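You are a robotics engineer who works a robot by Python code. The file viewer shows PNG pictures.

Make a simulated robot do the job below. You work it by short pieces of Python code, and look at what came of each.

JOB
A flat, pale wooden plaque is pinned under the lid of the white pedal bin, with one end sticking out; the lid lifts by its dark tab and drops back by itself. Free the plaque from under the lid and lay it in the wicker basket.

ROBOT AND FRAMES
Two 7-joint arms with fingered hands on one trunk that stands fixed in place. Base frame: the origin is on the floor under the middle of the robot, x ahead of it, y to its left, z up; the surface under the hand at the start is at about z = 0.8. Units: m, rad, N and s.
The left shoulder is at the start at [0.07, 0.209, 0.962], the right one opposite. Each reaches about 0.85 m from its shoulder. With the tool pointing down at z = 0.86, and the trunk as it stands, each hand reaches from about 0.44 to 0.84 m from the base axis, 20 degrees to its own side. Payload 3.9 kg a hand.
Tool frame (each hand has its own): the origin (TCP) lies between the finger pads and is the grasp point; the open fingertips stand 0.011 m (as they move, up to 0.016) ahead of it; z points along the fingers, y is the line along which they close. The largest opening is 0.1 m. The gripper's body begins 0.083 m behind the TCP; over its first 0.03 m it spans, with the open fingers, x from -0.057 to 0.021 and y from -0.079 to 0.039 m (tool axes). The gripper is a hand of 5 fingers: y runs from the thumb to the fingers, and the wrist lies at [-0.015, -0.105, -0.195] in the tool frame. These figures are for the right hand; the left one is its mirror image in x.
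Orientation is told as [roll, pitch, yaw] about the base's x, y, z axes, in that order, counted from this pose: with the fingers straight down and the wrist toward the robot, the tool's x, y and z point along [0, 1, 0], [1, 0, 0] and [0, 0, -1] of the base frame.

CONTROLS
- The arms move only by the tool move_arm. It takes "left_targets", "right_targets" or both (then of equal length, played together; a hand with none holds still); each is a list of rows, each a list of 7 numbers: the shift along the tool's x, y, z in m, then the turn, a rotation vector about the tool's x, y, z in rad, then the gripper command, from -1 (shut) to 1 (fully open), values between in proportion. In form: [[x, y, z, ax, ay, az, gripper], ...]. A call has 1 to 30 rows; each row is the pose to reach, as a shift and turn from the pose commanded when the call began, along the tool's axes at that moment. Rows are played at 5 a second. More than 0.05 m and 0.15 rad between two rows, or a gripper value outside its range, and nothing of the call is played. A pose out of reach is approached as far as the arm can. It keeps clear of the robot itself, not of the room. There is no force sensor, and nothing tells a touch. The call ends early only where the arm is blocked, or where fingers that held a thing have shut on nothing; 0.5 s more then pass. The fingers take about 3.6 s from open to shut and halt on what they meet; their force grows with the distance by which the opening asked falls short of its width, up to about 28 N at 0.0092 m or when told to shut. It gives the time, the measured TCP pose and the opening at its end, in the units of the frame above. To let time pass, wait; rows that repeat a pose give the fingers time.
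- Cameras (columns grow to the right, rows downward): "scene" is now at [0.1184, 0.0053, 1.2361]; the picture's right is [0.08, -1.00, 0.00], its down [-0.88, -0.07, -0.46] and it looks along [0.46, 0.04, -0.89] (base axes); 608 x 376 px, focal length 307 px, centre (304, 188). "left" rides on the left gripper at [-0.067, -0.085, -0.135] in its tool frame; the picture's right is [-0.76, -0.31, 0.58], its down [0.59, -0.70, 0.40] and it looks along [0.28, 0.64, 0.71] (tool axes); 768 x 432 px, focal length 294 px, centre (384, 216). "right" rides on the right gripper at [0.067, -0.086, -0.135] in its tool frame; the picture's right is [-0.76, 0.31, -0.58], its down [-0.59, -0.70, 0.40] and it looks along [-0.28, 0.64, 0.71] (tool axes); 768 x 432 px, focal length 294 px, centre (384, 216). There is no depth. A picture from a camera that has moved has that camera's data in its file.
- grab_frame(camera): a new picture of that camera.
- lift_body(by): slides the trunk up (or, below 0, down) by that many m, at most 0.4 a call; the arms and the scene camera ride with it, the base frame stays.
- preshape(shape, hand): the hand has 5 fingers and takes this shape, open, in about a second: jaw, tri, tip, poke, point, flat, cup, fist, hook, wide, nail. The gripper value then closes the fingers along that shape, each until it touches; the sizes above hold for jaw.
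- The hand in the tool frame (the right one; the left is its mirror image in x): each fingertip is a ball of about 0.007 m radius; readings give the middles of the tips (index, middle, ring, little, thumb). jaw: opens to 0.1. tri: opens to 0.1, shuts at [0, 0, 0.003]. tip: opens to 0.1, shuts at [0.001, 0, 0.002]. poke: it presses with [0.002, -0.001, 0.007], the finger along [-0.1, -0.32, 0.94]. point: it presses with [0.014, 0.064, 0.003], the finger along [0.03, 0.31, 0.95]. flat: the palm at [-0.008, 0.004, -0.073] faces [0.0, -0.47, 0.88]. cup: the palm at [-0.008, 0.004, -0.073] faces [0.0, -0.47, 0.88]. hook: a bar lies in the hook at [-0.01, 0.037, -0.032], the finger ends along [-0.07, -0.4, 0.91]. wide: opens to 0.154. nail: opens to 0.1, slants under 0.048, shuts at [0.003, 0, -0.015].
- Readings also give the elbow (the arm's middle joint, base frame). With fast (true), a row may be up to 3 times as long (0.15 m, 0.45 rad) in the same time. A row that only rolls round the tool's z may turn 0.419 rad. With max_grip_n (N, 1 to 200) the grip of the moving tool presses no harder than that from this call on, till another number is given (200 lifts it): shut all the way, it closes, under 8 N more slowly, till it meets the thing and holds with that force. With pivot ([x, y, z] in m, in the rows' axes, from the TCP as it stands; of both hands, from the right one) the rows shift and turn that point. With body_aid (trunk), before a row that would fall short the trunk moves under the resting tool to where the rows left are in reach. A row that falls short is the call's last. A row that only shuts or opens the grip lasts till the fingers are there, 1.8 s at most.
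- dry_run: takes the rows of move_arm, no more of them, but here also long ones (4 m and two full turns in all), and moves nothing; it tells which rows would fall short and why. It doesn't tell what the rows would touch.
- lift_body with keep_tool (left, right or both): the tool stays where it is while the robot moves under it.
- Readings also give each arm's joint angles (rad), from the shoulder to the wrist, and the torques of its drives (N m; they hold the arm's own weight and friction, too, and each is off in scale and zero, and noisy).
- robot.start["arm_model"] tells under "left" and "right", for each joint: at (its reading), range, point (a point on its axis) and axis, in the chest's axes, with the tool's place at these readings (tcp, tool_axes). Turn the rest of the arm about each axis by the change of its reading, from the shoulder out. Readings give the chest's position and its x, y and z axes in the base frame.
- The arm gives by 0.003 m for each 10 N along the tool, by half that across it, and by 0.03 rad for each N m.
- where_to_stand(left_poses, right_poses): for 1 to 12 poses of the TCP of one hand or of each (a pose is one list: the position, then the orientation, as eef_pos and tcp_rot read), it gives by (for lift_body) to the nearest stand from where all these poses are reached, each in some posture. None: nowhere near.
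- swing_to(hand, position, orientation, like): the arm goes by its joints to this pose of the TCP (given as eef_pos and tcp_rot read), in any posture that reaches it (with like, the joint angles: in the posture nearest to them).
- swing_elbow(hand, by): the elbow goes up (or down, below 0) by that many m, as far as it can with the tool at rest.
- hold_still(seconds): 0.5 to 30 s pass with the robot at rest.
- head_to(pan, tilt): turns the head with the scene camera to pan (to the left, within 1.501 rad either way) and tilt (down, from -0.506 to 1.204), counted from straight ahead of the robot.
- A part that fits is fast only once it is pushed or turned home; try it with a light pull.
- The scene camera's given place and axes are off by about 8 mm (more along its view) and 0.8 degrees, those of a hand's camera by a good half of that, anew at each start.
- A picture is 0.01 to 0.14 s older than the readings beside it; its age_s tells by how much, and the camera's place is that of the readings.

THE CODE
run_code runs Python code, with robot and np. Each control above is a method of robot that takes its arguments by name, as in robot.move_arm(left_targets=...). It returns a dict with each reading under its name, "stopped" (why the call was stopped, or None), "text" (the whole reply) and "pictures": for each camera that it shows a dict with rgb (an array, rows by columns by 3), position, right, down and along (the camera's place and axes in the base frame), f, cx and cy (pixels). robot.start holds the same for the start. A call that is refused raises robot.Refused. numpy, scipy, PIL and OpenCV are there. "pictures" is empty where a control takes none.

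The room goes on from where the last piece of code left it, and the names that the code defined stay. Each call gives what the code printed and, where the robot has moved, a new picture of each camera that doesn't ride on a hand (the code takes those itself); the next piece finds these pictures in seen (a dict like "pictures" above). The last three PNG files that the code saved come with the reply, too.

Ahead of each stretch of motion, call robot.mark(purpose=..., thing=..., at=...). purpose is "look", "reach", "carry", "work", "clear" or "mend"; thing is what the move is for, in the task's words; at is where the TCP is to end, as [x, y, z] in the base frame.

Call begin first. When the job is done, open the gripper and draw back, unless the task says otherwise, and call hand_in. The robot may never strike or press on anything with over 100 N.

Request:
begin()

```text
The code runs in /workdir/runs/start0.
time: 0.0
left_eef_pos: [0.3943, 0.45, 1.1531]
left_tcp_rot: [-0.001, -0.001, 0.448]
left_opening: 0.0998
left_shape: jaw
left_fingertips: [[-0.0055, 0.0551, -0.0004], [0.0109, 0.0577, 0.0044], [0.0278, 0.0587, -0.0004], [0.0429, 0.0536, -0.0205], [-0.0001, -0.0581, 0.0029]]
left_joint angles: [2.957, 1.258, 1.152, 1.538, 0.456, 2.597, 2.615]
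left_joint torques: [6.14, -12.06, 5.38, -0.87, -0.35, -0.51, 0.01]
left_elbow: [0.0997, 0.4737, 1.0742]
right_eef_pos: [0.5997, -0.0012, 1.0373]
right_tcp_rot: [0.002, 0.001, 0.448]
right_opening: 0.0999
right_shape: jaw
right_fingertips: [[0.0054, 0.0551, 0.0002], [-0.0111, 0.0569, 0.004], [-0.0281, 0.057, -0.0006], [-0.0432, 0.0526, -0.0207], [0.0002, -0.0575, 0.0034]]
right_joint angles: [2.782, -0.04, 0.398, 1.278, 0.213, -1.018, 0.199]
right_joint torques: [12.46, 4.41, 1.73, -8.45, 0.12, 0.64, 0.02]
right_elbow: [0.1993, -0.1886, 1.2237]
trunk travel left (down, up): [-0.604, 0.236]
chest position: [0.0004, -0.0007, 0.9622]
chest axes: [[1.0, 0.0, 0.0], [0.0, 1.0, 0.0], [0.0, 0.0, 1.0]]
head pan, tilt: [0.079, 1.091]
at 0 s; pictures: scene
```

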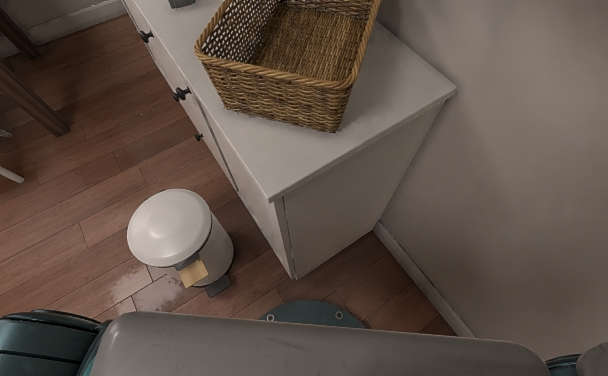

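```python
from PIL import Image
import cv2
print(robot.start.keys())
print(robot.start['arm_model'])
def save(p,name,s=1):
    im=Image.fromarray(p['rgb'])
    if s!=1: im=im.resize((im.width*s,im.height*s),Image.LANCZOS)
    im.save(name)
P={}
for c in ['scene','left','right']:
    r=robot.grab_frame(camera=c)
    P[c]=r['pictures'][c]
    print(c,{k:v for k,v in P[c].items() if k!='rgb'})
    save(P[c],c+'.png',2)
```

```text
dict_keys(['stopped', 'text', 'time', 'left_eef_pos', 'left_tcp_rot', 'left_opening', 'left_shape', 'left_fingertips', 'left_joint angles', 'left_joint torques', 'left_elbow', 'right_eef_pos', 'right_tcp_rot', 'right_opening', 'right_shape', 'right_fingertips', 'right_joint angles', 'right_joint torques', 'right_elbow', 'trunk travel left (down, up)', 'chest position', 'chest axes', 'head pan, tilt', 'pictures', 'arm_model'])
{'left': {'at': [2.95641, 1.25751, 1.15209, 1.53798, 0.45501, 2.5967, 2.61485], 'range': [[-1.15192, 2.96706], [-0.40143, 2.56563], [-2.56563, 2.56563], [0.03491, 2.51327], [-2.86234, 2.86234], [-2.86234, 2.86234], [-3.00197, 3.00197]], 'point': [[0.07, 0.1395, 0.0], [0.07, 0.2087, 0.0], [0.0749, 0.291, 0.0262], [0.103, 0.4745, 0.1104], [0.1646, 0.476, 0.2037], [0.2932, 0.4187, 0.3844], [0.323, 0.4331, 0.3405]], 'axis': [[0.0, -1.0, 0.0], [-0.9829, 0.0, 0.1842], [-0.0568, -0.9513, -0.3029], [0.8268, 0.1253, -0.5484], [-0.5612, 0.2501, -0.789], [-0.9092, 0.393, 0.1374], [-0.5423, -0.261, 0.7987]], 'slides': [False, False, False, False, False, False, False], 'tcp': [0.3944, 0.4508, 0.1895], 'tool_axes': [[-0.4338, 0.901, -0.0001], [0.901, 0.4338, 0.0], [0.0, -0.0001, -1.0]]}, 'right': {'at': [2.78136, -0.03962, 0.39794, 1.27828, 0.21276, -1.0177, 0.19897], 'range': [[-1.15192, 2.96706], [-0.40143, 2.56563], [-2.56563, 2.56563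], [0.03491, 2.51327], [-2.86234, 2.86234], [-2.86234, 2.86234], [-3.00197, 3.00197]], 'point': [[0.07, -0.1395, 0.0], [0.07, -0.2088, 0.0], [0.1004, -0.2053, 0.0808], [0.1969, -0.1859, 0.2594], [0.299, -0.1469, 0.2829], [0.5103, -0.0593, 0.2702], [0.5402, -0.045, 0.2263]], 'axis': [[0.0, -1.0, 0.0], [0.9358, 0.0, -0.3525], [0.3522, 0.0395, 0.9351], [-0.3755, 0.9212, 0.1025], [0.9225, 0.3821, -0.0552], [0.7627, -0.575, -0.296], [0.5424, 0.2607, -0.7986]], 'slides': [False, False, False, False, False, False, False], 'tcp': [0.5986, -0.0003, 0.0753], 'tool_axes': [[-0.4338, 0.901, -0.0004], [0.901, 0.4338, 0.0], [0.0002, -0.0004, -1.0]]}}
scene {'position': array([0.1184, 0.0053, 1.2361]), 'right': array([ 0.078, -0.997,  0.   ]), 'down': array([-0.8844, -0.0692, -0.4616]), 'along': array([ 0.4602,  0.036 , -0.8871]), 'f': 306.9, 'cx': 304.0, 'cy': 188.0, 'age_s': 0.119}
left {'position': array([0.3467, 0.3522, 1.2854]), 'right': array([ 0.0515, -0.8154, -0.5766]), 'down': array([-0.8891,  0.2254, -0.3982]), 'along': array([ 0.4547,  0.5332, -0.7133]), 'f': 294.0, 'cx': 384.0, 'cy': 216.0, 'age_s': 0.126}
right {'position': array([0.4942, 0.0246, 1.1718]), 'right': array([ 0.6046, -0.5494,  0.5768]), 'down': array([-0.3776, -0.8352, -0.3998]), 'along': array([ 0.7014,  0.0239, -0.7124]), 'f': 294.0, 'cx': 384.0, 'cy': 216.0, 'age_s': 0.126}
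at 0 s; pictures: scene.png, left.png, right.png
```

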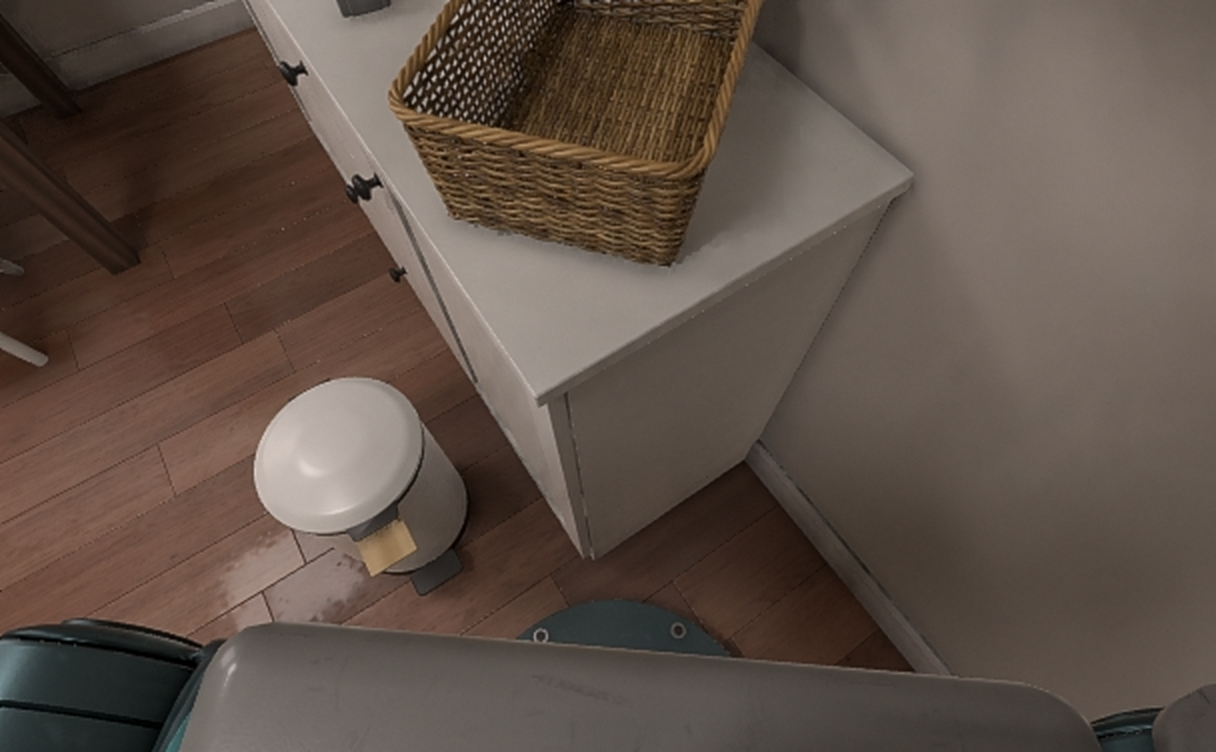

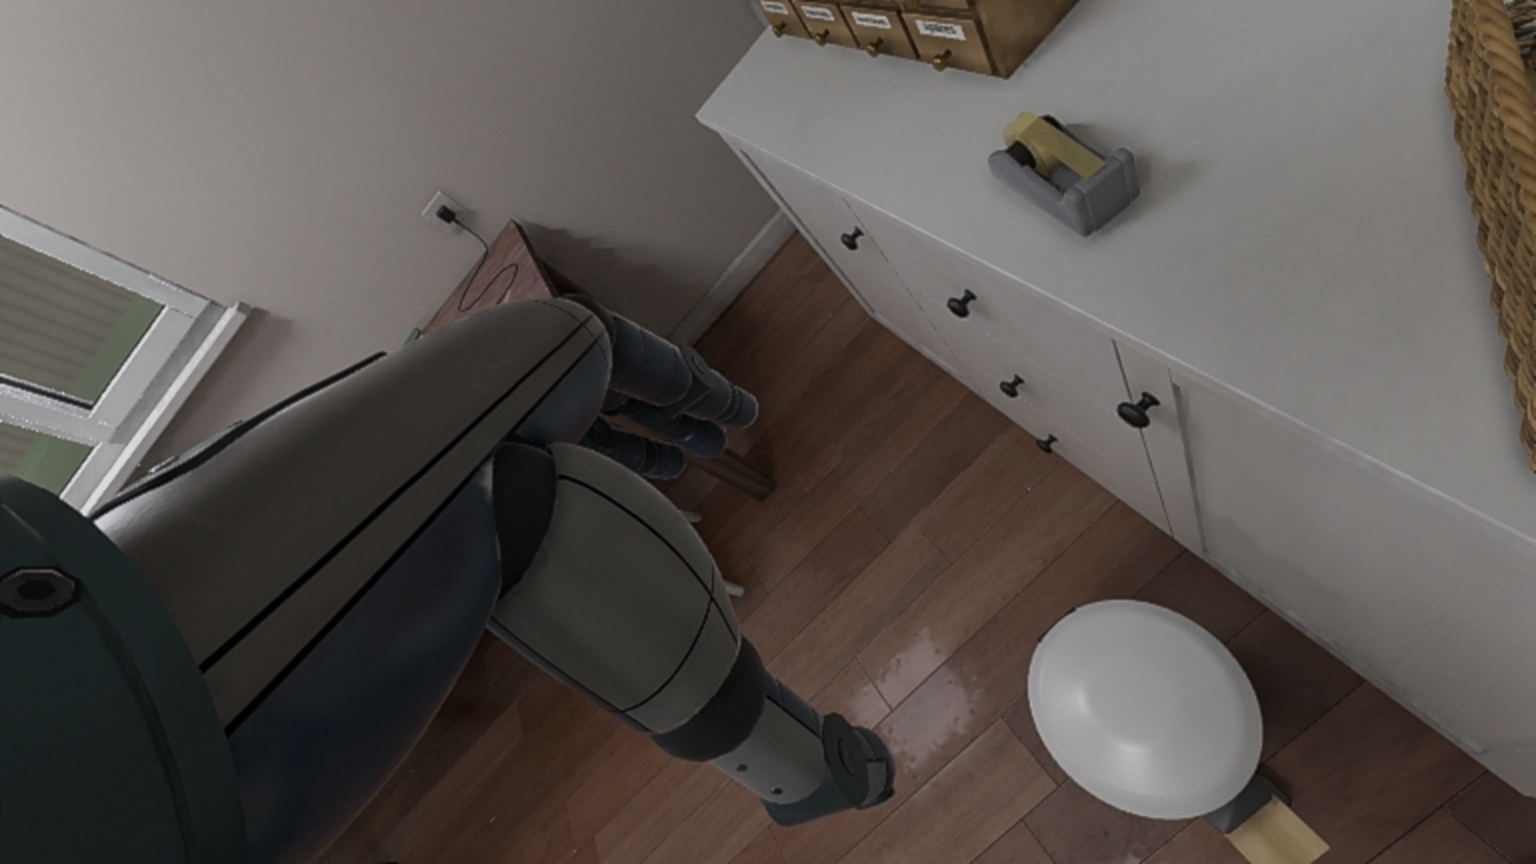

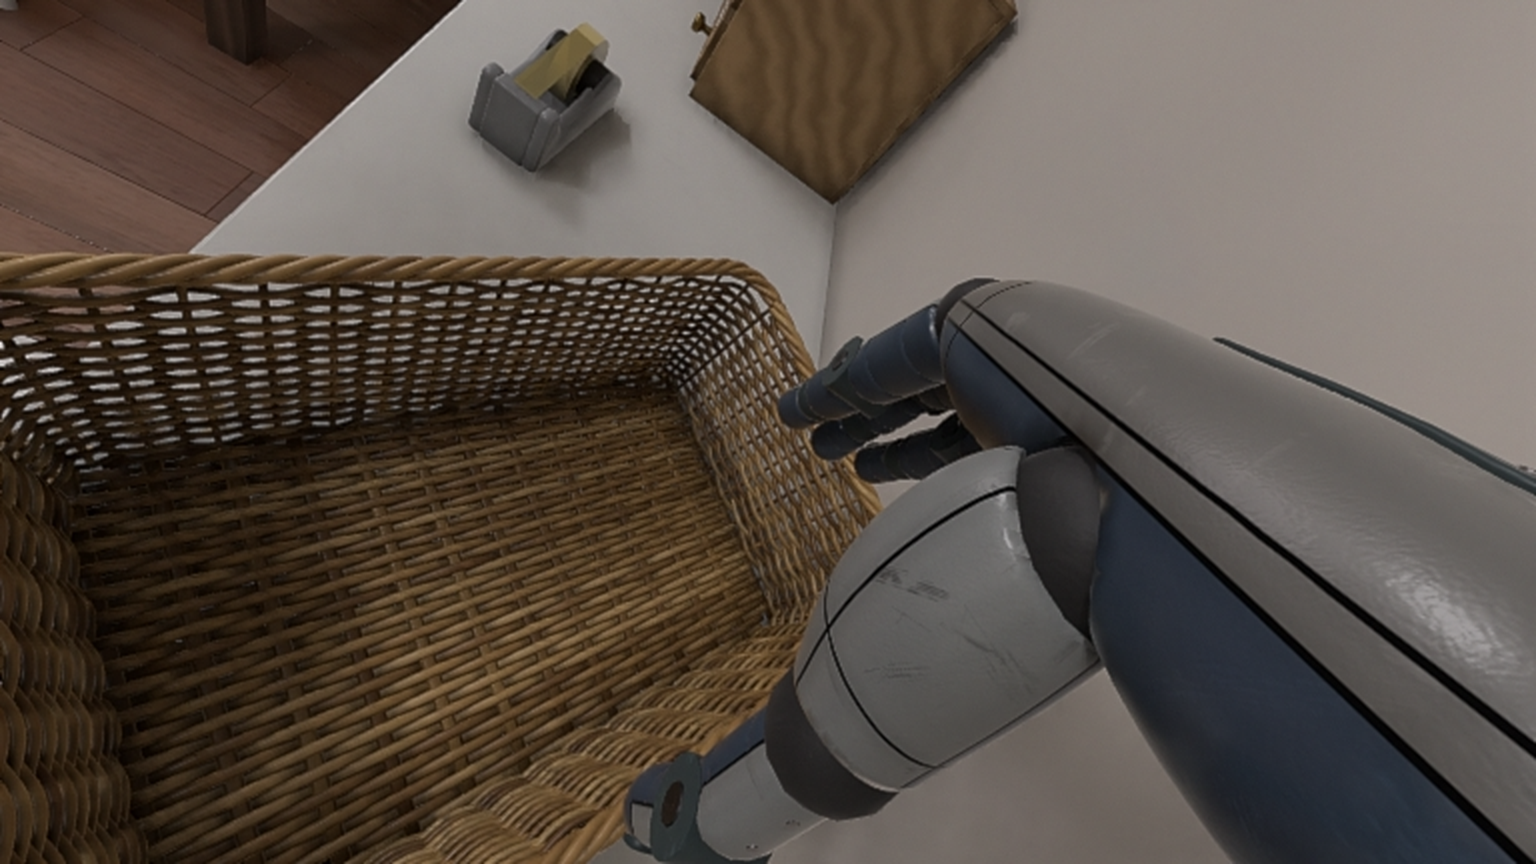

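```python
def ray(p,u,v):
    d=p['along']+p['right']*(u-p['cx'])/p['f']+p['down']*(v-p['cy'])/p['f']
    return p['position'],d/np.linalg.norm(d)
def atz(p,u,v,z):
    o,d=ray(p,u,v); return o+d*(z-o[2])/d[2]
def tri(*obs):
    A=np.zeros((3,3));b=np.zeros(3)
    for p,u,v in obs:
        o,d=ray(p,u,v);M=np.eye(3)-np.outer(d,d);A+=M;b+=M@o
    x=np.linalg.solve(A,b)
    return x,[np.round(np.array(proj(p,x))-[u,v],1) for p,u,v in obs]
def proj(p,x):
    d=np.array(x)-p['position']
    return p['cx']+p['f']*d@p['right']/(d@p['along']),p['cy']+p['f']*d@p['down']/(d@p['along'])
def crop(p,box,s,name):
    im=Image.fromarray(p['rgb']).crop(box); im=im.resize((im.width*s,im.height*s),Image.BICUBIC); im.save(name)
np.set_printoptions(precision=4,suppress=True)
S=P['scene'];L=P['left'];R=P['right']
print('cab corner top',atz(S,269.5,199,0.8),atz(S,456,87,0.8),atz(S,123,0,0.8))
print('cab floor',atz(S,295,279,0),atz(S,373,230,0))
print('plaque corner',tri((S,208,273.5),(L,664.5,424)))
print('pedal',atz(S,219,286,0.02))
print('base',atz(S,305,300,0.02))
crop(S,(110,170,250,310),7,'a.png')
crop(L,(500,285,700,432),6,'b.png')
```

```text
cab corner top [0.321  0.0756 0.8   ] [ 0.5869 -0.2527  0.8   ] [0.8082 0.4862 0.8   ]
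cab floor [0.3546 0.0593 0.    ] [ 0.5824 -0.2518  0.    ]
plaque corner (array([0.2773, 0.2962, 0.3508]), [array([-2.1,  2.1]), array([ 1.7, -3.4])])
pedal [0.302  0.3462 0.02  ]
base [0.277  0.0139 0.02  ]
at 0 s; pictures: a.png, b.png
```

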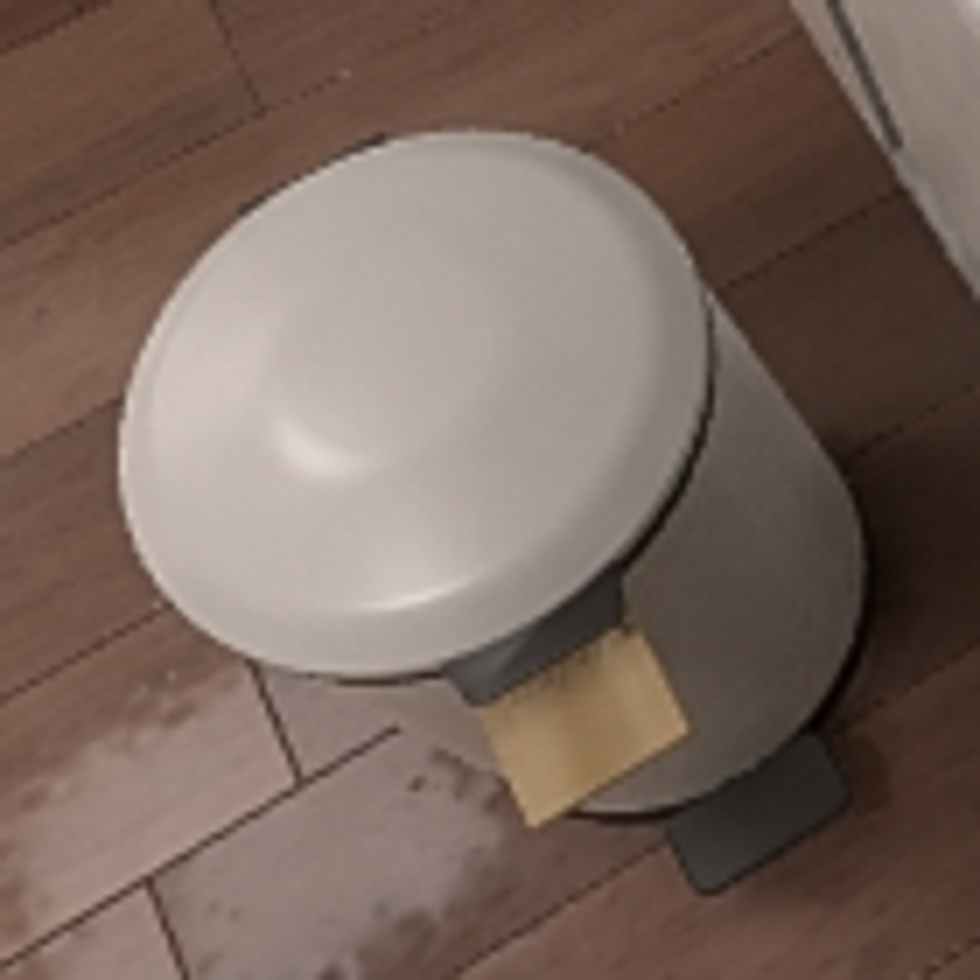

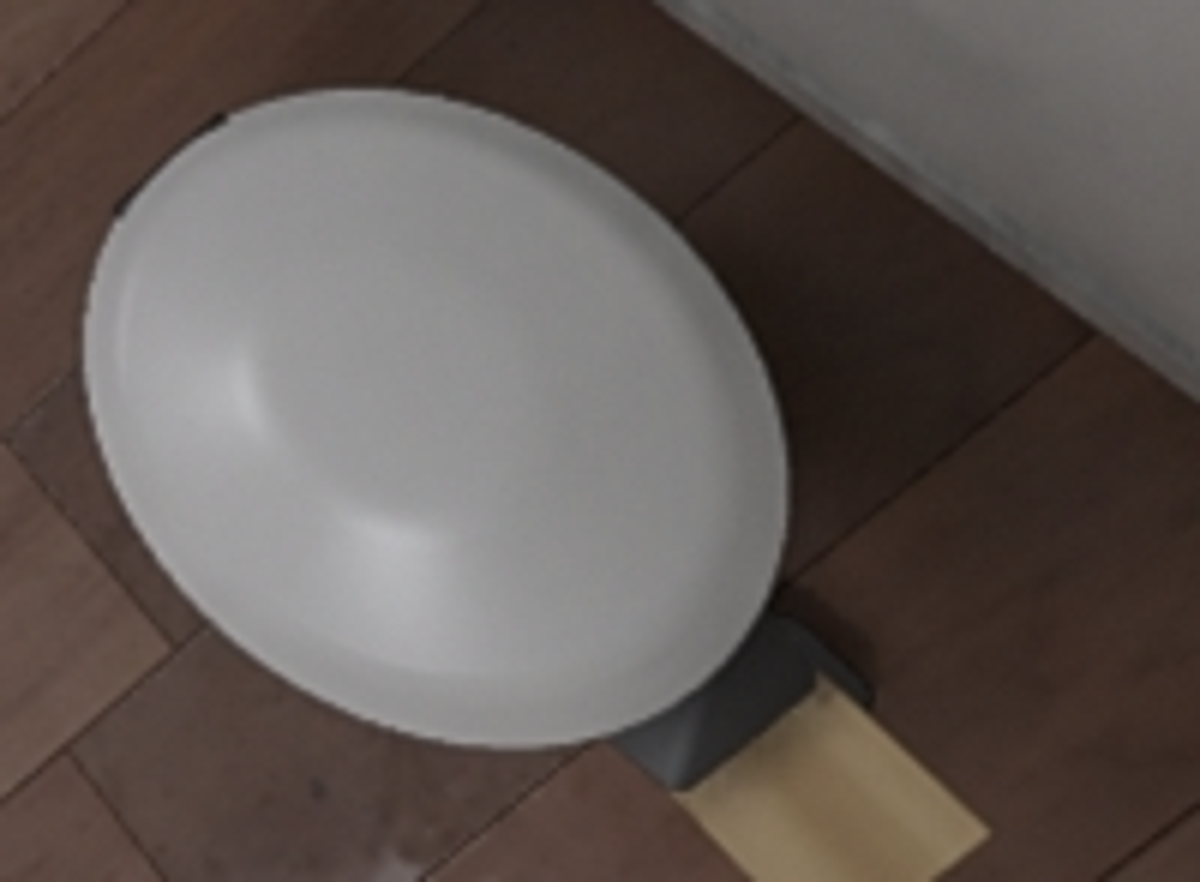

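```python
from scipy.spatial.transform import Rotation as Rot
from scipy.optimize import least_squares
AM=robot.start['arm_model']
def fk(h,q,chest_z=0.9622):
    m=AM[h];Rr=np.eye(3);t=np.zeros(3);pts=[];axs=[]
    for i in range(7):
        p=np.array(m['point'][i]);a=np.array(m['axis'][i]);a=a/np.linalg.norm(a)
        pts.append(Rr@p+t);axs.append(Rr@a)
        th=q[i]-m['at'][i]
        K=np.array([[0,-a[2],a[1]],[a[2],0,-a[0]],[-a[1],a[0],0]])
        Ri=np.eye(3)+np.sin(th)*K+(1-np.cos(th))*K@K
        t=t+Rr@(p-Ri@p);Rr=Rr@Ri
    c=np.array([0.0004,-0.0007,chest_z])
    return Rr@np.array(m['tcp'])+t+c, Rr@np.array(m['tool_axes']).T, np.array(pts)+c, np.array(axs)
R0=np.array([[0,1,0],[1,0,0],[0,0,-1.]]).T
def rpy2R(r): return Rot.from_euler('xyz',r).as_matrix()@R0
def R2rpy(M): return Rot.from_matrix(M@R0.T).as_euler('xyz')
for h in ['left','right']:
    p,M,pts,ax=fk(h,robot.start[h+'_joint angles'])
    print(h,p,R2rpy(M));print(pts)
    print('in tool',(pts-p)@M, ax[-1]@M)
    p,M,pts,ax=fk(h,np.zeros(7));print('zero',p,M,pts,ax)
def sa(x,y): return (S,110+x/7-0.5,170+y/7-0.5)
def lb(x,y): return (L,500+x/6-0.5,285+y/6-0.5)
print('plaque R',tri(sa(692,728),lb(991,832)))
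print('tab L',tri(sa(472,708),lb(678,793)))
print('tab R',tri(sa(627,618),lb(820,675)))
print('hinge R',tri(sa(385,137),lb(222,115)))
print('hinge L',tri(sa(238,207),lb(115,212)))
lidS=[(118,460),(150,330),(238,215),(385,140),(470,128),(600,160),(690,262),(708,350),(690,440),(620,560),(440,668),(340,676),(240,655),(150,575)]
lidL=[(84,340),(120,215),(230,118),(360,87),(550,130),(700,240),(790,480),(772,600),(610,740),(510,749),(350,715),(200,620),(110,470)]
for z in [0.28,0.3,0.32,0.34,0.36,0.38,0.4]:
    out=[]
    for pts,fn in [(lidS,sa),(lidL,lb)]:
        X=np.array([atz(*fn(*p),z)[:2] for p in pts])
        r=least_squares(lambda c:np.linalg.norm(X-c[:2],axis=1)-c[2],[0.4,0.4,0.1]);out.append(r.x)
    print(z,out)
X=np.array([atz(*sa(*p),0.005)[:2] for p in [(875,570),(868,640),(830,715),(670,820),(620,822),(570,815)]])
print(least_squares(lambda c:np.linalg.norm(X-c[:2],axis=1)-c[2],[0.4,0.4,0.1]).x)
```

```text
left [0.3946 0.45   1.1517] [-0.0014  0.0005  0.4482]
[[0.0704 0.1388 0.9622]
 [0.0704 0.208  0.9622]
 [0.0753 0.2903 0.9884]
 [0.1033 0.4739 1.0725]
 [0.1649 0.4754 1.1658]
 [0.2934 0.4182 1.3466]
 [0.3232 0.4325 1.3027]]
in tool [[-0.1397 -0.427   0.1899]
 [-0.0773 -0.397   0.1898]
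 [-0.0053 -0.3569  0.1635]
 [ 0.1479 -0.2522  0.0791]
 [ 0.1225 -0.1961 -0.0142]
 [ 0.015  -0.1051 -0.1949]
 [ 0.015  -0.072  -0.151 ]] [ 0.     -0.6018 -0.7986]
zero [0.037  0.193  0.1182] [[-0.      0.7987 -0.6018]
 [ 1.      0.      0.    ]
 [ 0.     -0.6018 -0.7986]] [[0.0704 0.1388 0.9622]
 [0.0704 0.208  0.9622]
 [0.0704 0.208  0.8757]
 [0.0407 0.208  0.674 ]
 [0.0704 0.208  0.5662]
 [0.0704 0.208  0.3371]
 [0.0703 0.208  0.2822]] [[ 0.     -1.      0.    ]
 [ 1.      0.     -0.0001]
 [ 0.0001  0.      1.    ]
 [-0.0001  1.     -0.0001]
 [-0.      0.0001  1.    ]
 [ 0.0001 -0.8659  0.5002]
 [-0.     -0.      1.    ]]
right [ 0.5989 -0.0009  1.0379] [-0.0009 -0.0005  0.4489]
[[ 0.0704 -0.1402  0.9622]
 [ 0.0704 -0.2095  0.9622]
 [ 0.1007 -0.206   1.043 ]
 [ 0.1971 -0.1865  1.2217]
 [ 0.2992 -0.1475  1.2453]
 [ 0.5105 -0.0598  1.2327]
 [ 0.5404 -0.0455  1.1888]]
in tool [[ 0.1039 -0.5366  0.0753]
 [ 0.0415 -0.5667  0.0754]
 [ 0.0314 -0.5378 -0.0054]
 [ 0.007  -0.4424 -0.184 ]
 [-0.0022 -0.3335 -0.2075]
 [-0.0149 -0.1052 -0.1949]
 [-0.015  -0.072  -0.151 ]] [-0.0001  0.6018  0.7986]
zero [ 0.037  -0.1946  0.1182] [[ 0.0002  0.7986 -0.6018]
 [ 1.     -0.0002  0.    ]
 [-0.0001 -0.6018 -0.7986]] [[ 0.0704 -0.1402  0.9622]
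 [ 0.0704 -0.2095  0.9622]
 [ 0.0704 -0.2094  0.8758]
 [ 0.0408 -0.2095  0.674 ]
 [ 0.0704 -0.2095  0.5662]
 [ 0.0704 -0.2095  0.3372]
 [ 0.0704 -0.2096  0.2822]] [[ 0.     -1.      0.    ]
 [-1.      0.      0.    ]
 [ 0.     -0.0001 -1.    ]
 [-0.      1.     -0.0001]
 [ 0.     -0.0002 -1.    ]
 [-0.     -0.866  -0.5001]
 [-0.     -0.0001 -1.    ]]
plaque R (array([0.2782, 0.2957, 0.3484]), [array([-1.9,  2. ]), array([ 1.6, -3.1])])
tab L (array([0.2789, 0.3834, 0.3554]), [array([-1.7,  1.6]), array([ 1.2, -2.4])])
tab R (array([0.3206, 0.331 , 0.3513]), [array([-1.6,  1.6]), array([ 1.3, -2.6])])
hinge R (array([0.5305, 0.4941, 0.3548]), [array([-1.7,  1.6]), array([ 1.2, -2.3])])
hinge L (array([0.4879, 0.5461, 0.3617]), [array([-1.8,  1.5]), array([ 1.2, -2.1])])
0.28 [array([0.4434, 0.4787, 0.137 ]), array([0.412 , 0.4559, 0.1367])]
0.3 [array([0.4366, 0.4688, 0.1341]), array([0.4107, 0.4539, 0.134 ])]
0.32 [array([0.4298, 0.4589, 0.1312]), array([0.4094, 0.4518, 0.1313])]
0.34 [array([0.423 , 0.449 , 0.1284]), array([0.4081, 0.4498, 0.1286])]
0.36 [array([0.4162, 0.4391, 0.1255]), array([0.4068, 0.4477, 0.1259])]
0.38 [array([0.4094, 0.4292, 0.1226]), array([0.4055, 0.4456, 0.1231])]
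0.4 [array([0.4026, 0.4193, 0.1198]), array([0.4042, 0.4436, 0.1204])]
[0.4171 0.4353 0.1232]
at 0 s; pictures: none, as the robot has not moved
```

```python
crop(S,(180,0,400,140),6,'a.png')
print('basket bottom',atz(S,224,108,0.8),atz(S,337,132,0.8))
for z in [0.93,0.95,0.97]:
    print(z,'rim S',atz(S,196,50,z),atz(S,352,86,z),atz(S,225,0,z),atz(S,379,0,z),'R',atz(R,0,135,z),atz(R,374,133,z),atz(R,435,250,z))
print('inner floor R',atz(R,40,240,0.808),atz(R,338,192,0.808),atz(R,385,310,0.808),atz(R,70,430,0.808))
def Rzy(z,y):
    z=np.array(z,float);z/=np.linalg.norm(z);y=np.array(y,float);y-=z*(y@z);y/=np.linalg.norm(y)
    return np.array([np.cross(y,z),y,z]).T
def hd(a): return np.array([np.cos(np.radians(a)),np.sin(np.radians(a)),0])
for yaw in [38,55,70,85]:
    M=Rzy(hd(yaw),[0,0,-1])
    for p in [[0.27,0.333,0.345],[0.19,0.27,0.36],[0.17,0.35,0.36]]:
        r=robot.where_to_stand(right_poses=[list(p)+list(R2rpy(M))]);print(yaw,p,r['text'][:200])
M=Rzy([0,0,-1],hd(38-90))
r=robot.where_to_stand(left_poses=[[0.305,0.36,0.36]+list(R2rpy(M))]);print(r)
r=robot.dry_run(right_targets=[[0.3,-0.1,0,0,0,0,1]]);print(r)
```

```text
basket bottom [0.4997 0.1838 0.8   ] [ 0.4606 -0.0265  0.8   ]
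0.93 rim S [0.4925 0.1936 0.93  ] [ 0.4381 -0.0351  0.93  ] [0.6157 0.175  0.93  ] [ 0.6356 -0.0784  0.93  ] R [0.497  0.1979 0.93  ] [0.8017 0.1333 0.93  ] [ 0.7742 -0.0371  0.93  ]
0.95 rim S [0.468  0.1813 0.95  ] [ 0.4172 -0.0325  0.95  ] [0.5832 0.1639 0.95  ] [ 0.6018 -0.0729  0.95  ] R [0.4968 0.1836 0.95  ] [0.7763 0.1243 0.95  ] [ 0.751 -0.032  0.95 ]
0.97 rim S [0.4436 0.169  0.97  ] [ 0.3963 -0.0299  0.97  ] [0.5507 0.1528 0.97  ] [ 0.568  -0.0675  0.97  ] R [0.4965 0.1692 0.97  ] [0.7508 0.1153 0.97  ] [ 0.7279 -0.0269  0.97  ]
inner floor R [0.4848 0.178  0.808 ] [0.7955 0.1087 0.808 ] [ 0.7471 -0.0817  0.808 ] [0.445  0.0252 0.808 ]
solution.py:74: UserWarning: Gimbal lock detected. Setting third angle to zero since it is not possible to uniquely determine all angles.
38 [0.27, 0.333, 0.345] by: None
38 [0.19, 0.27, 0.36] by: -0.2
38 [0.17, 0.35, 0.36] by: None
55 [0.27, 0.333, 0.345] by: -0.2
55 [0.19, 0.27, 0.36] by: -0.2
55 [0.17, 0.35, 0.36] by: None
70 [0.27, 0.333, 0.345] by: -0.2
70 [0.19, 0.27, 0.36] by: -0.1
70 [0.17, 0.35, 0.36] by: -0.2
85 [0.27, 0.333, 0.345] by: -0.2
85 [0.19, 0.27, 0.36] by: -0.1
85 [0.17, 0.35, 0.36] by: -0.2
{'stopped': None, 'text': 'by: -0.1', 'by': -0.1, 'pictures': {}}
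{'stopped': None, 'text': 'every row is in reach\nright fingertips at the last pose, as now bent (base frame): [[0.425, 0.256, 1.037], [0.435, 0.241, 1.033], [0.442, 0.226, 1.037], [0.445, 0.211, 1.058], [0.326, 0.202, 1.034]]', 'every row is in reach': '', 'right fingertips at the last pose, as now bent (base frame)': [[0.425, 0.256, 1.037], [0.435, 0.241, 1.033], [0.442, 0.226, 1.037], [0.445, 0.211, 1.058], [0.326, 0.202, 1.034]], 'pictures': {}}
at 0 s; pictures: scene, a.png
```

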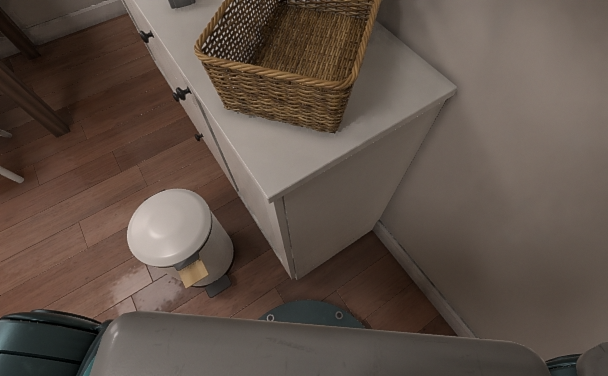

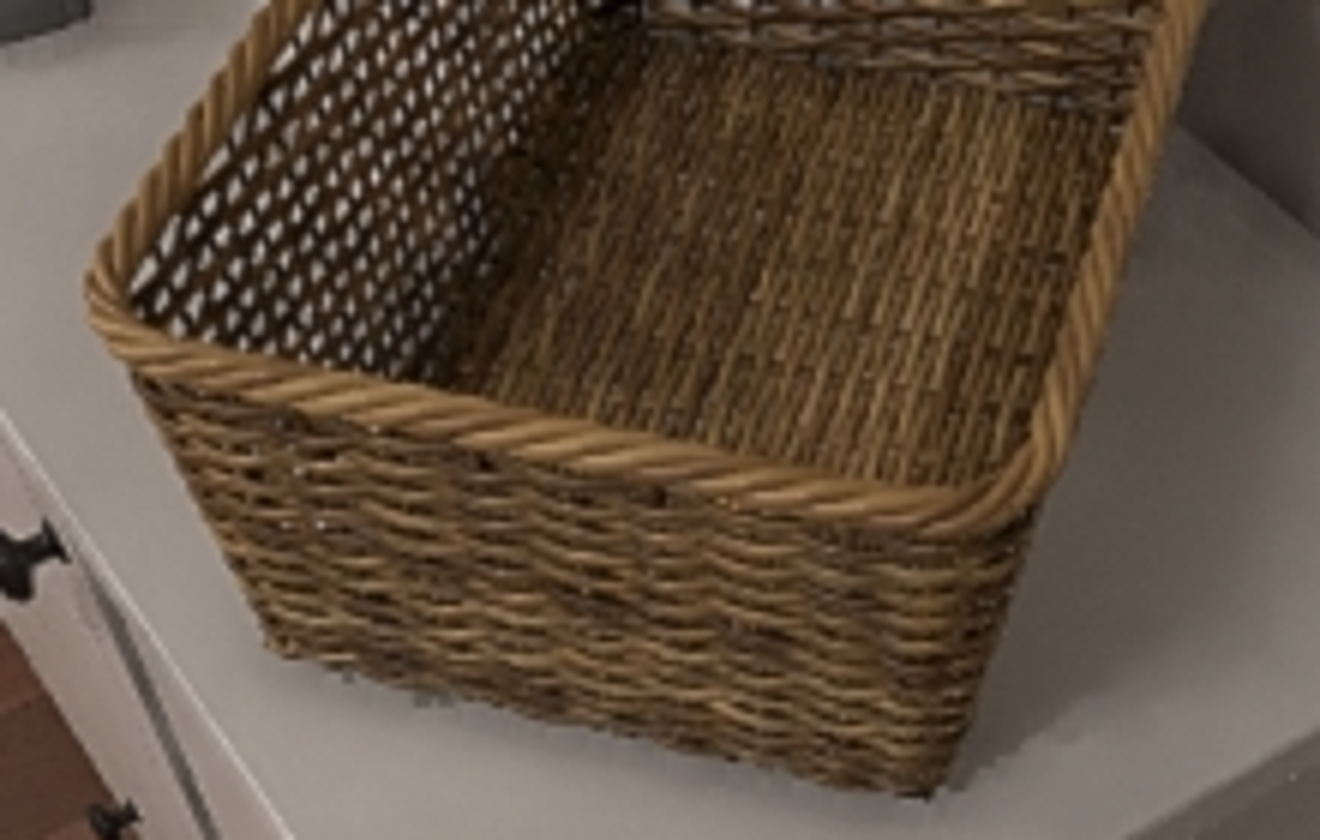

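```python
import warnings; warnings.filterwarnings('ignore')
CC=np.array([0.321,0.0756,0]);CU=hd(40);CV=hd(-50)
def sd_box(p,c,ax,half):
    d=np.abs((p-c)@ax)-half
    return np.linalg.norm(np.maximum(d,0),axis=-1)+np.minimum(d.max(axis=-1),0)
Z=np.array([0,0,1.])
def sd_cab(p): return sd_box(p,CC+CU*0.55+CV*0.21+Z*0.4,np.array([CU,CV,Z]).T,np.array([0.55,0.21,0.4]))
def sd_bask(p): return sd_box(p,np.array([0.62,0.045,0.87]),np.array([hd(-12),hd(78),Z]).T,np.array([0.17,0.125,0.07]))
def sd_wall(p): return (np.array([0.587,-0.2527,0])-p)@CV
BC=np.array([0.412,0.445,0])
def sd_bin(p):
    d=np.stack([np.linalg.norm((p-BC)[...,:2],axis=-1)-0.128,p[...,2]-0.39],-1)
    return np.linalg.norm(np.maximum(d,0),axis=-1)+np.minimum(d.max(axis=-1),0)
def spheres(h,q,cz):
    p,M,pts,ax=fk(h,q,cz);s=1 if h=='right' else -1
    out=[]
    for a,b,r in [(pts[1],pts[3],0.055),(pts[3],pts[4],0.055),(pts[4],pts[5],0.047),(pts[5],pts[6],0.045)]:
        for t in np.linspace(0,1,8): out.append(list(a+(b-a)*t)+[r])
    for l,r in [([0.067,-0.086,-0.135],0.03),([-0.017,-0.04,-0.11],0.042),([-0.017,0.0,-0.085],0.042),([-0.017,0.03,-0.05],0.04)]:
        out.append(list(p+M@(np.array(l)*[s,1,1]))+[r])
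    return np.array(out)
def clear(h,q,cz):
    s=spheres(h,q,cz)
    return {n:round(float((f(s[:,:3])-s[:,3]).min()),3) for n,f in [('cab',sd_cab),('bask',sd_bask),('wall',sd_wall),('bin',sd_bin)]}
def ik(h,p,M,q0,cz,it=60):
    q=np.array(q0,float);rg=np.array(AM[h]['range'])
    for k in range(it):
        pp,MM,pts,ax=fk(h,q,cz)
        e=np.r_[p-pp,0.3*Rot.from_matrix(M@MM.T).as_rotvec()]
        if np.linalg.norm(e)<2e-4: break
        J=np.r_[np.cross(ax,pp-pts).T,0.3*ax.T]
        free=np.ones(7,bool)
        for _ in range(3):
            Jf=J*free
            dq=Jf.T@np.linalg.solve(Jf@Jf.T+1e-4*np.eye(6),e)
            bad=((q<=rg[:,0]+0.011)&(dq<0))|((q>=rg[:,1]-0.011)&(dq>0))
            if not bad.any(): break
            free&=~bad
        n=np.abs(dq).max()
        if n>0.3: dq*=0.3/n
        q=np.clip(q+dq,rg[:,0]+0.01,rg[:,1]-0.01)
    return q,np.linalg.norm(e)
rng=np.random.default_rng(0)
def sols(h,p,M,cz,n=40):
    rg=np.array(AM[h]['range']);o=[]
    for i in range(n):
        q,e=ik(h,np.array(p),M,rng.uniform(rg[:,0],rg[:,1]),cz)
        if e<1e-3:o.append(q)
    return sorted(o,key=lambda q:(np.sign(q[5]),fk(h,q,cz)[2][3][2]))
for cz in [0.76,0.66]:
    print('cz',cz)
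    for q in sols('right',[0.27,0.333,0.345],Rzy(hd(70),-Z),cz,24): print(' R',q.round(2),fk('right',q,cz)[2][3].round(2),clear('right',q,cz))
    for q in sols('left',[0.305,0.36,0.36],Rzy(-Z,hd(-52)),cz,24): print(' L',q.round(2),fk('left',q,cz)[2][3].round(2),clear('left',q,cz))
print('table leg',atz(S,62,133,0),atz(S,33,57,0),'chair leg',atz(S,21,181,0),atz(S,9,135,0))
```

```text
cz 0.76
 R [-0.16 -0.13  2.04  1.53 -0.23  0.76 -0.41] [ 0.04 -0.15  0.48] {'cab': 0.074, 'bask': 0.342, 'wall': 0.31, 'bin': 0.065}
 R [ 0.56 -0.02  1.39  1.53 -0.28  0.8   0.61] [ 0.22 -0.18  0.51] {'cab': 0.073, 'bask': 0.304, 'wall': 0.24, 'bin': 0.065}
 R [ 0.76 -0.07  1.21  1.53 -0.28  0.82  0.88] [ 0.26 -0.16  0.55] {'cab': 0.058, 'bask': 0.267, 'wall': 0.225, 'bin': 0.065}
 R [ 1.26 -0.39  0.78  1.53 -0.26  0.85  1.64] [ 0.31 -0.08  0.66] {'cab': 0.016, 'bask': 0.131, 'wall': 0.255, 'bin': 0.065}
 L [-0.27 -0.01 -2.32  2.09 -1.37 -2.38 -0.53] [0.01 0.23 0.48] {'cab': 0.158, 'bask': 0.348, 'wall': 0.58, 'bin': -0.02}
 L [ 2.33  2.54  0.62  2.09 -1.3  -1.46 -0.73] [-0.08  0.39  0.59] {'cab': 0.158, 'bask': 0.348, 'wall': 0.58, 'bin': -0.02}
 L [ 2.2   2.4   0.63  2.09 -1.27 -1.28 -0.78] [-0.08  0.42  0.62] {'cab': 0.158, 'bask': 0.348, 'wall': 0.58, 'bin': -0.02}
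 L [-1.13  0.91 -2.47  2.09 -1.2  -1.06 -0.86] [-0.07  0.45  0.67] {'cab': 0.158, 'bask': 0.348, 'wall': 0.58, 'bin': -0.02}
 L [ 0.74  1.89  1.56  2.09 -0.6  -0.46 -1.43] [0.03 0.49 0.81] {'cab': 0.158, 'bask': 0.348, 'wall': 0.58, 'bin': -0.02}
 L [ 2.91  1.1  -0.84  2.09  0.52 -0.4  -2.39] [0.11 0.48 0.86] {'cab': 0.158, 'bask': 0.348, 'wall': 0.58, 'bin': -0.02}
 L [-0.57  2.24  2.47  2.09  1.14 -0.58 -2.78] [0.18 0.45 0.88] {'cab': 0.158, 'bask': 0.32, 'wall': 0.58, 'bin': -0.02}
 L [-0.45  0.17 -2.42  2.09  0.37  2.08  1.13] [-0.03  0.28  0.5 ] {'cab': 0.158, 'bask': 0.348, 'wall': 0.58, 'bin': -0.02}
 L [-0.88  0.68 -2.52  2.09  1.09  1.36  1.62] [-0.08  0.4   0.61] {'cab': 0.157, 'bask': 0.348, 'wall': 0.58, 'bin': -0.02}
 L [1.83 2.11 0.76 2.09 1.55 0.89 1.74] [-0.05  0.47  0.71] {'cab': 0.158, 'bask': 0.348, 'wall': 0.58, 'bin': -0.02}
 L [ 1.79  0.05 -0.78  2.09 -1.8   1.7  -0.46] [0.35 0.24 0.8 ] {'cab': 0.052, 'bask': 0.076, 'wall': 0.475, 'bin': -0.02}
 L [ 1.79  0.06 -0.78  2.09 -1.8   1.69 -0.46] [0.35 0.25 0.8 ] {'cab': 0.053, 'bask': 0.077, 'wall': 0.476, 'bin': -0.02}
 L [0.35 1.91 1.87 2.09 2.64 0.4  1.23] [0.06 0.49 0.83] {'cab': 0.158, 'bask': 0.348, 'wall': 0.58, 'bin': -0.02}
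 L [ 2.93  1.11 -0.86  2.09 -2.85  0.39  0.58] [0.11 0.48 0.86] {'cab': 0.158, 'bask': 0.348, 'wall': 0.58, 'bin': -0.02}
 L [-0.88  2.53  2.52  2.09 -2.    0.93 -0.23] [0.26 0.39 0.89] {'cab': 0.158, 'bask': 0.232, 'wall': 0.58, 'bin': -0.02}
 L [ 2.52  0.87 -0.65  2.09 -2.24  0.62  0.01] [0.19 0.44 0.89] {'cab': 0.158, 'bask': 0.311, 'wall': 0.58, 'bin': -0.02}
cz 0.66
 R [ 1.3  -0.21  1.08  1.8  -2.68 -0.99 -1.41] [ 0.33 -0.13  0.57] {'cab': 0.023, 'bask': 0.204, 'wall': 0.206, 'bin': 0.065}
 R [ 1.61 -0.39  0.94  1.8  -2.7  -0.92 -1.03] [ 0.33 -0.08  0.65] {'cab': 0.004, 'bask': 0.126, 'wall': 0.246, 'bin': 0.065}
 R [-0.01 -0.09  1.91  1.8  -0.34  1.12 -0.3 ] [ 0.08 -0.16  0.38] {'cab': 0.074, 'bask': 0.364, 'wall': 0.31, 'bin': 0.065}
 R [ 0.38 -0.01  1.66  1.8  -0.26  1.12  0.12] [ 0.18 -0.18  0.39] {'cab': 0.074, 'bask': 0.363, 'wall': 0.264, 'bin': 0.065}
 R [ 0.55  0.    1.55  1.8  -0.22  1.11  0.31] [ 0.22 -0.18  0.41] {'cab': 0.072, 'bask': 0.355, 'wall': 0.236, 'bin': 0.065}
 R [ 0.92 -0.05  1.31  1.8  -0.14  1.06  0.72] [ 0.29 -0.17  0.48] {'cab': 0.046, 'bask': 0.306, 'wall': 0.201, 'bin': 0.065}
 R [ 1.53 -0.34  0.97  1.8  -0.04  0.94  1.52] [ 0.33 -0.09  0.63] {'cab': 0.008, 'bask': 0.143, 'wall': 0.232, 'bin': 0.065}
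 R [ 1.56 -0.36  0.96  1.8  -0.04  0.93  1.56] [ 0.33 -0.09  0.64] {'cab': 0.006, 'bask': 0.137, 'wall': 0.237, 'bin': 0.065}
 R [ 1.57 -0.37  0.96  1.8  -0.04  0.93  1.57] [ 0.33 -0.08  0.64] {'cab': 0.006, 'bask': 0.134, 'wall': 0.239, 'bin': 0.065}
 L [-0.53  0.41 -2.32  2.27 -1.07 -2.13 -0.28] [-0.04  0.34  0.43] {'cab': 0.158, 'bask': 0.37, 'wall': 0.58, 'bin': -0.02}
 L [ 2.32  2.51  0.86  2.27 -1.09 -1.72 -0.45] [-0.08  0.4   0.5 ] {'cab': 0.158, 'bask': 0.37, 'wall': 0.58, 'bin': -0.02}
 L [ 1.75 -0.25 -1.11  2.27  2.62 -2.21 -2.15] [0.35 0.16 0.7 ] {'cab': -0.009, 'bask': 0.098, 'wall': 0.414, 'bin': -0.02}
 L [ 0.24  2.26  2.09  2.27  0.08 -0.54 -1.79] [0.05 0.45 0.82] {'cab': 0.158, 'bask': 0.368, 'wall': 0.58, 'bin': -0.02}
 L [-0.05  2.4   2.23  2.27  0.62 -0.59 -2.22] [0.1  0.42 0.85] {'cab': 0.158, 'bask': 0.349, 'wall': 0.58, 'bin': -0.02}
 L [ 2.44  0.24 -0.83  2.27  1.68 -1.23 -2.61] [0.26 0.3  0.86] {'cab': 0.158, 'bask': 0.181, 'wall': 0.575, 'bin': -0.02}
 L [ 2.93  0.65 -0.86  2.27  0.91 -0.68 -2.41] [0.13 0.4  0.87] {'cab': 0.158, 'bask': 0.323, 'wall': 0.58, 'bin': -0.02}
 L [ 2.93  0.65 -0.86  2.27  0.92 -0.68 -2.41] [0.13 0.4  0.87] {'cab': 0.158, 'bask': 0.323, 'wall': 0.58, 'bin': -0.02}
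 L [ 2.92  0.64 -0.86  2.27  0.94 -0.69 -2.42] [0.14 0.4  0.87] {'cab': 0.158, 'bask': 0.32, 'wall': 0.58, 'bin': -0.02}
 L [-0.29  2.55  2.3   2.27  1.05 -0.74 -2.48] [0.15 0.39 0.87] {'cab': 0.158, 'bask': 0.306, 'wall': 0.58, 'bin': -0.02}
 L [-0.21  0.13 -2.28  2.27 -0.23  2.85  0.7 ] [0.03 0.27 0.38] {'cab': 0.158, 'bask': 0.37, 'wall': 0.58, 'bin': -0.02}
 L [-0.97  0.73 -2.23  2.27  1.16  1.54  1.71] [-0.08  0.42  0.53] {'cab': 0.158, 'bask': 0.37, 'wall': 0.58, 'bin': -0.02}
 L [ 1.41 -0.37 -1.33  2.27 -2.34  2.85 -0.95] [0.34 0.13 0.61] {'cab': -0.028, 'bask': 0.171, 'wall': 0.395, 'bin': -0.02}
 L [0.49 2.19 1.94 2.27 2.56 0.58 1.38] [0.01 0.46 0.79] {'cab': 0.158, 'bask': 0.37, 'wall': 0.58, 'bin': -0.02}
 L [-0.04  2.39  2.22  2.27 -2.85  0.58  0.65] [0.1  0.42 0.85] {'cab': 0.158, 'bask': 0.351, 'wall': 0.58, 'bin': -0.02}
 L [-0.25  2.52  2.29  2.27 -2.52  0.71  0.33] [0.14 0.39 0.87] {'cab': 0.158, 'bask': 0.315, 'wall': 0.58, 'bin': -0.02}
table leg [0.9746 1.2878 0.    ] [1.4956 1.6997 0.    ] chair leg [0.6944 1.3547 0.    ] [0.942  1.5459 0.    ]
at 0 s; pictures: none, as the robot has not moved
```

```python
qR0=np.array(robot.start['right_joint angles']);qL0=np.array(robot.start['left_joint angles'])
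def armgap(qr,ql,cz):
    a=spheres('right',qr,cz);b=spheres('left',ql,cz)
    return round(float((np.linalg.norm(a[:,None,:3]-b[None,:,:3],axis=-1)-a[:,None,3]-b[None,:,3]).min()),3)
def showswing(h,q0,q1,cz,qo,n=11):
    for t in np.linspace(0,1,n):
        q=q0+(q1-q0)*t;p,M,pts,_=fk(h,q,cz)
        print(round(t,2),p.round(2),'z',M[:,2].round(2),'el',pts[3].round(2),'wr',pts[5].round(2),clear(h,q,cz),'tcp',round(float(min(sd_cab(p),sd_bask(p))),3),armgap(q,qo,cz) if h=='right' else armgap(qo,q,cz))
Mp=Rzy(hd(68),-Z)
for pz in [0.62,0.8]:
    q1,e=ik('right',np.array([0.24,0.26,pz]),Mp,[0.56,-0.02,1.39,1.53,-0.28,0.8,0.61],0.9622);print(q1,e)
    showswing('right',qR0,q1,0.9622,qL0)
```

```text
[ 0.6216  0.2189  1.3654  2.0117 -0.3909  1.1159  0.5592] 6.7718523728142425e-06
0.0 [ 0.6  -0.    1.04] z [ 0. -0. -1.] el [ 0.2  -0.19  1.22] wr [ 0.51 -0.06  1.23] {'cab': 0.248, 'bask': 0.108, 'wall': 0.121, 'bin': 0.751} tcp 0.098 0.306
0.1 [0.6  0.05 0.92] z [-0.15  0.16 -0.98] el [ 0.25 -0.19  1.19] wr [ 0.54 -0.04  1.12] {'cab': 0.128, 'bask': -0.012, 'wall': 0.148, 'bin': 0.628} tcp -0.015 0.307
0.2 [0.57 0.1  0.82] z [-0.29  0.32 -0.9 ] el [ 0.29 -0.2   1.15] wr [ 0.54 -0.01  1.01] {'cab': 0.018, 'bask': -0.098, 'wall': 0.161, 'bin': 0.51} tcp -0.025 0.307
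0.3 [0.53 0.15 0.74] z [-0.41  0.48 -0.77] el [ 0.33 -0.2   1.1 ] wr [0.52 0.01 0.91] {'cab': -0.074, 'bask': -0.115, 'wall': 0.152, 'bin': 0.401} tcp -0.056 0.307
0.4 [0.47 0.2  0.69] z [-0.48  0.64 -0.61] el [ 0.35 -0.21  1.04] wr [0.47 0.03 0.83] {'cab': -0.116, 'bask': -0.076, 'wall': 0.133, 'bin': 0.311} tcp -0.004 0.307
0.5 [0.41 0.23 0.65] z [-0.48  0.77 -0.42] el [ 0.36 -0.21  0.98] wr [0.42 0.05 0.77] {'cab': -0.103, 'bask': -0.025, 'wall': 0.122, 'bin': 0.245} tcp 0.062 0.307
0.6 [0.36 0.26 0.63] z [-0.41  0.88 -0.23] el [ 0.36 -0.22  0.92] wr [0.35 0.06 0.73] {'cab': -0.067, 'bask': 0.015, 'wall': 0.119, 'bin': 0.206} tcp 0.117 0.288
0.7 [0.32 0.28 0.63] z [-0.27  0.96 -0.06] el [ 0.34 -0.22  0.86] wr [0.29 0.07 0.71] {'cab': -0.018, 'bask': 0.057, 'wall': 0.124, 'bin': 0.191} tcp 0.158 0.258
0.8 [0.28 0.28 0.63] z [-0.07  1.    0.04] el [ 0.32 -0.23  0.81] wr [0.24 0.08 0.71] {'cab': 0.029, 'bask': 0.098, 'wall': 0.136, 'bin': 0.193} tcp 0.183 0.228
0.9 [0.26 0.28 0.63] z [0.15 0.99 0.07] el [ 0.28 -0.24  0.76] wr [0.19 0.09 0.71] {'cab': 0.038, 'bask': 0.144, 'wall': 0.155, 'bin': 0.206} tcp 0.194 0.201
1.0 [0.24 0.26 0.62] z [ 0.37  0.93 -0.  ] el [ 0.23 -0.24  0.72] wr [0.15 0.08 0.73] {'cab': 0.047, 'bask': 0.192, 'wall': 0.179, 'bin': 0.227} tcp 0.193 0.178
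[ 0.9389  0.0547  1.5803  2.3058 -0.1637  1.6404  0.3916] 2.6651376609767395e-06
0.0 [ 0.6  -0.    1.04] z [ 0. -0. -1.] el [ 0.2  -0.19  1.22] wr [ 0.51 -0.06  1.23] {'cab': 0.248, 'bask': 0.108, 'wall': 0.121, 'bin': 0.751} tcp 0.098 0.306
0.1 [0.59 0.07 0.93] z [-0.13  0.19 -0.97] el [ 0.24 -0.19  1.19] wr [ 0.53 -0.02  1.12] {'cab': 0.138, 'bask': -0.002, 'wall': 0.167, 'bin': 0.626} tcp -0.006 0.306
0.2 [0.56 0.14 0.85] z [-0.25  0.38 -0.89] el [ 0.28 -0.19  1.16] wr [0.52 0.01 1.02] {'cab': 0.043, 'bask': -0.092, 'wall': 0.185, 'bin': 0.511} tcp -0.042 0.306
0.3 [0.5  0.2  0.79] z [-0.36  0.56 -0.75] el [ 0.31 -0.19  1.12] wr [0.48 0.05 0.94] {'cab': -0.031, 'bask': -0.089, 'wall': 0.173, 'bin': 0.415} tcp -0.013 0.306
0.4 [0.44 0.25 0.75] z [-0.41  0.71 -0.57] el [ 0.34 -0.19  1.08] wr [0.43 0.07 0.88] {'cab': -0.055, 'bask': -0.029, 'wall': 0.158, 'bin': 0.346} tcp 0.059 0.269
0.5 [0.38 0.29 0.74] z [-0.4   0.84 -0.38] el [ 0.35 -0.19  1.03] wr [0.36 0.09 0.84] {'cab': -0.027, 'bask': 0.009, 'wall': 0.147, 'bin': 0.309} tcp 0.126 0.231
0.6 [0.33 0.31 0.74] z [-0.32  0.93 -0.18] el [ 0.36 -0.19  0.98] wr [0.3  0.11 0.83] {'cab': -0.005, 'bask': 0.027, 'wall': 0.141, 'bin': 0.298} tcp 0.175 0.184
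0.7 [0.29 0.32 0.76] z [-0.19  0.98 -0.03] el [ 0.36 -0.19  0.93] wr [0.24 0.11 0.83] {'cab': 0.024, 'bask': 0.043, 'wall': 0.141, 'bin': 0.306} tcp 0.205 0.136
0.8 [0.27 0.31 0.78] z [-0.    1.    0.06] el [ 0.35 -0.19  0.88] wr [0.2  0.11 0.85] {'cab': 0.055, 'bask': 0.064, 'wall': 0.146, 'bin': 0.326} tcp 0.215 0.095
0.9 [0.25 0.29 0.79] z [0.2  0.98 0.07] el [ 0.33 -0.19  0.83] wr [0.17 0.1  0.88] {'cab': 0.077, 'bask': 0.087, 'wall': 0.156, 'bin': 0.351} tcp 0.21 0.067
1.0 [0.24 0.26 0.8 ] z [ 0.37  0.93 -0.  ] el [ 0.3  -0.2   0.79] wr [0.15 0.08 0.91] {'cab': 0.086, 'bask': 0.112, 'wall': 0.171, 'bin': 0.379} tcp 0.193 0.056
at 0 s; pictures: none, as the robot has not moved
```

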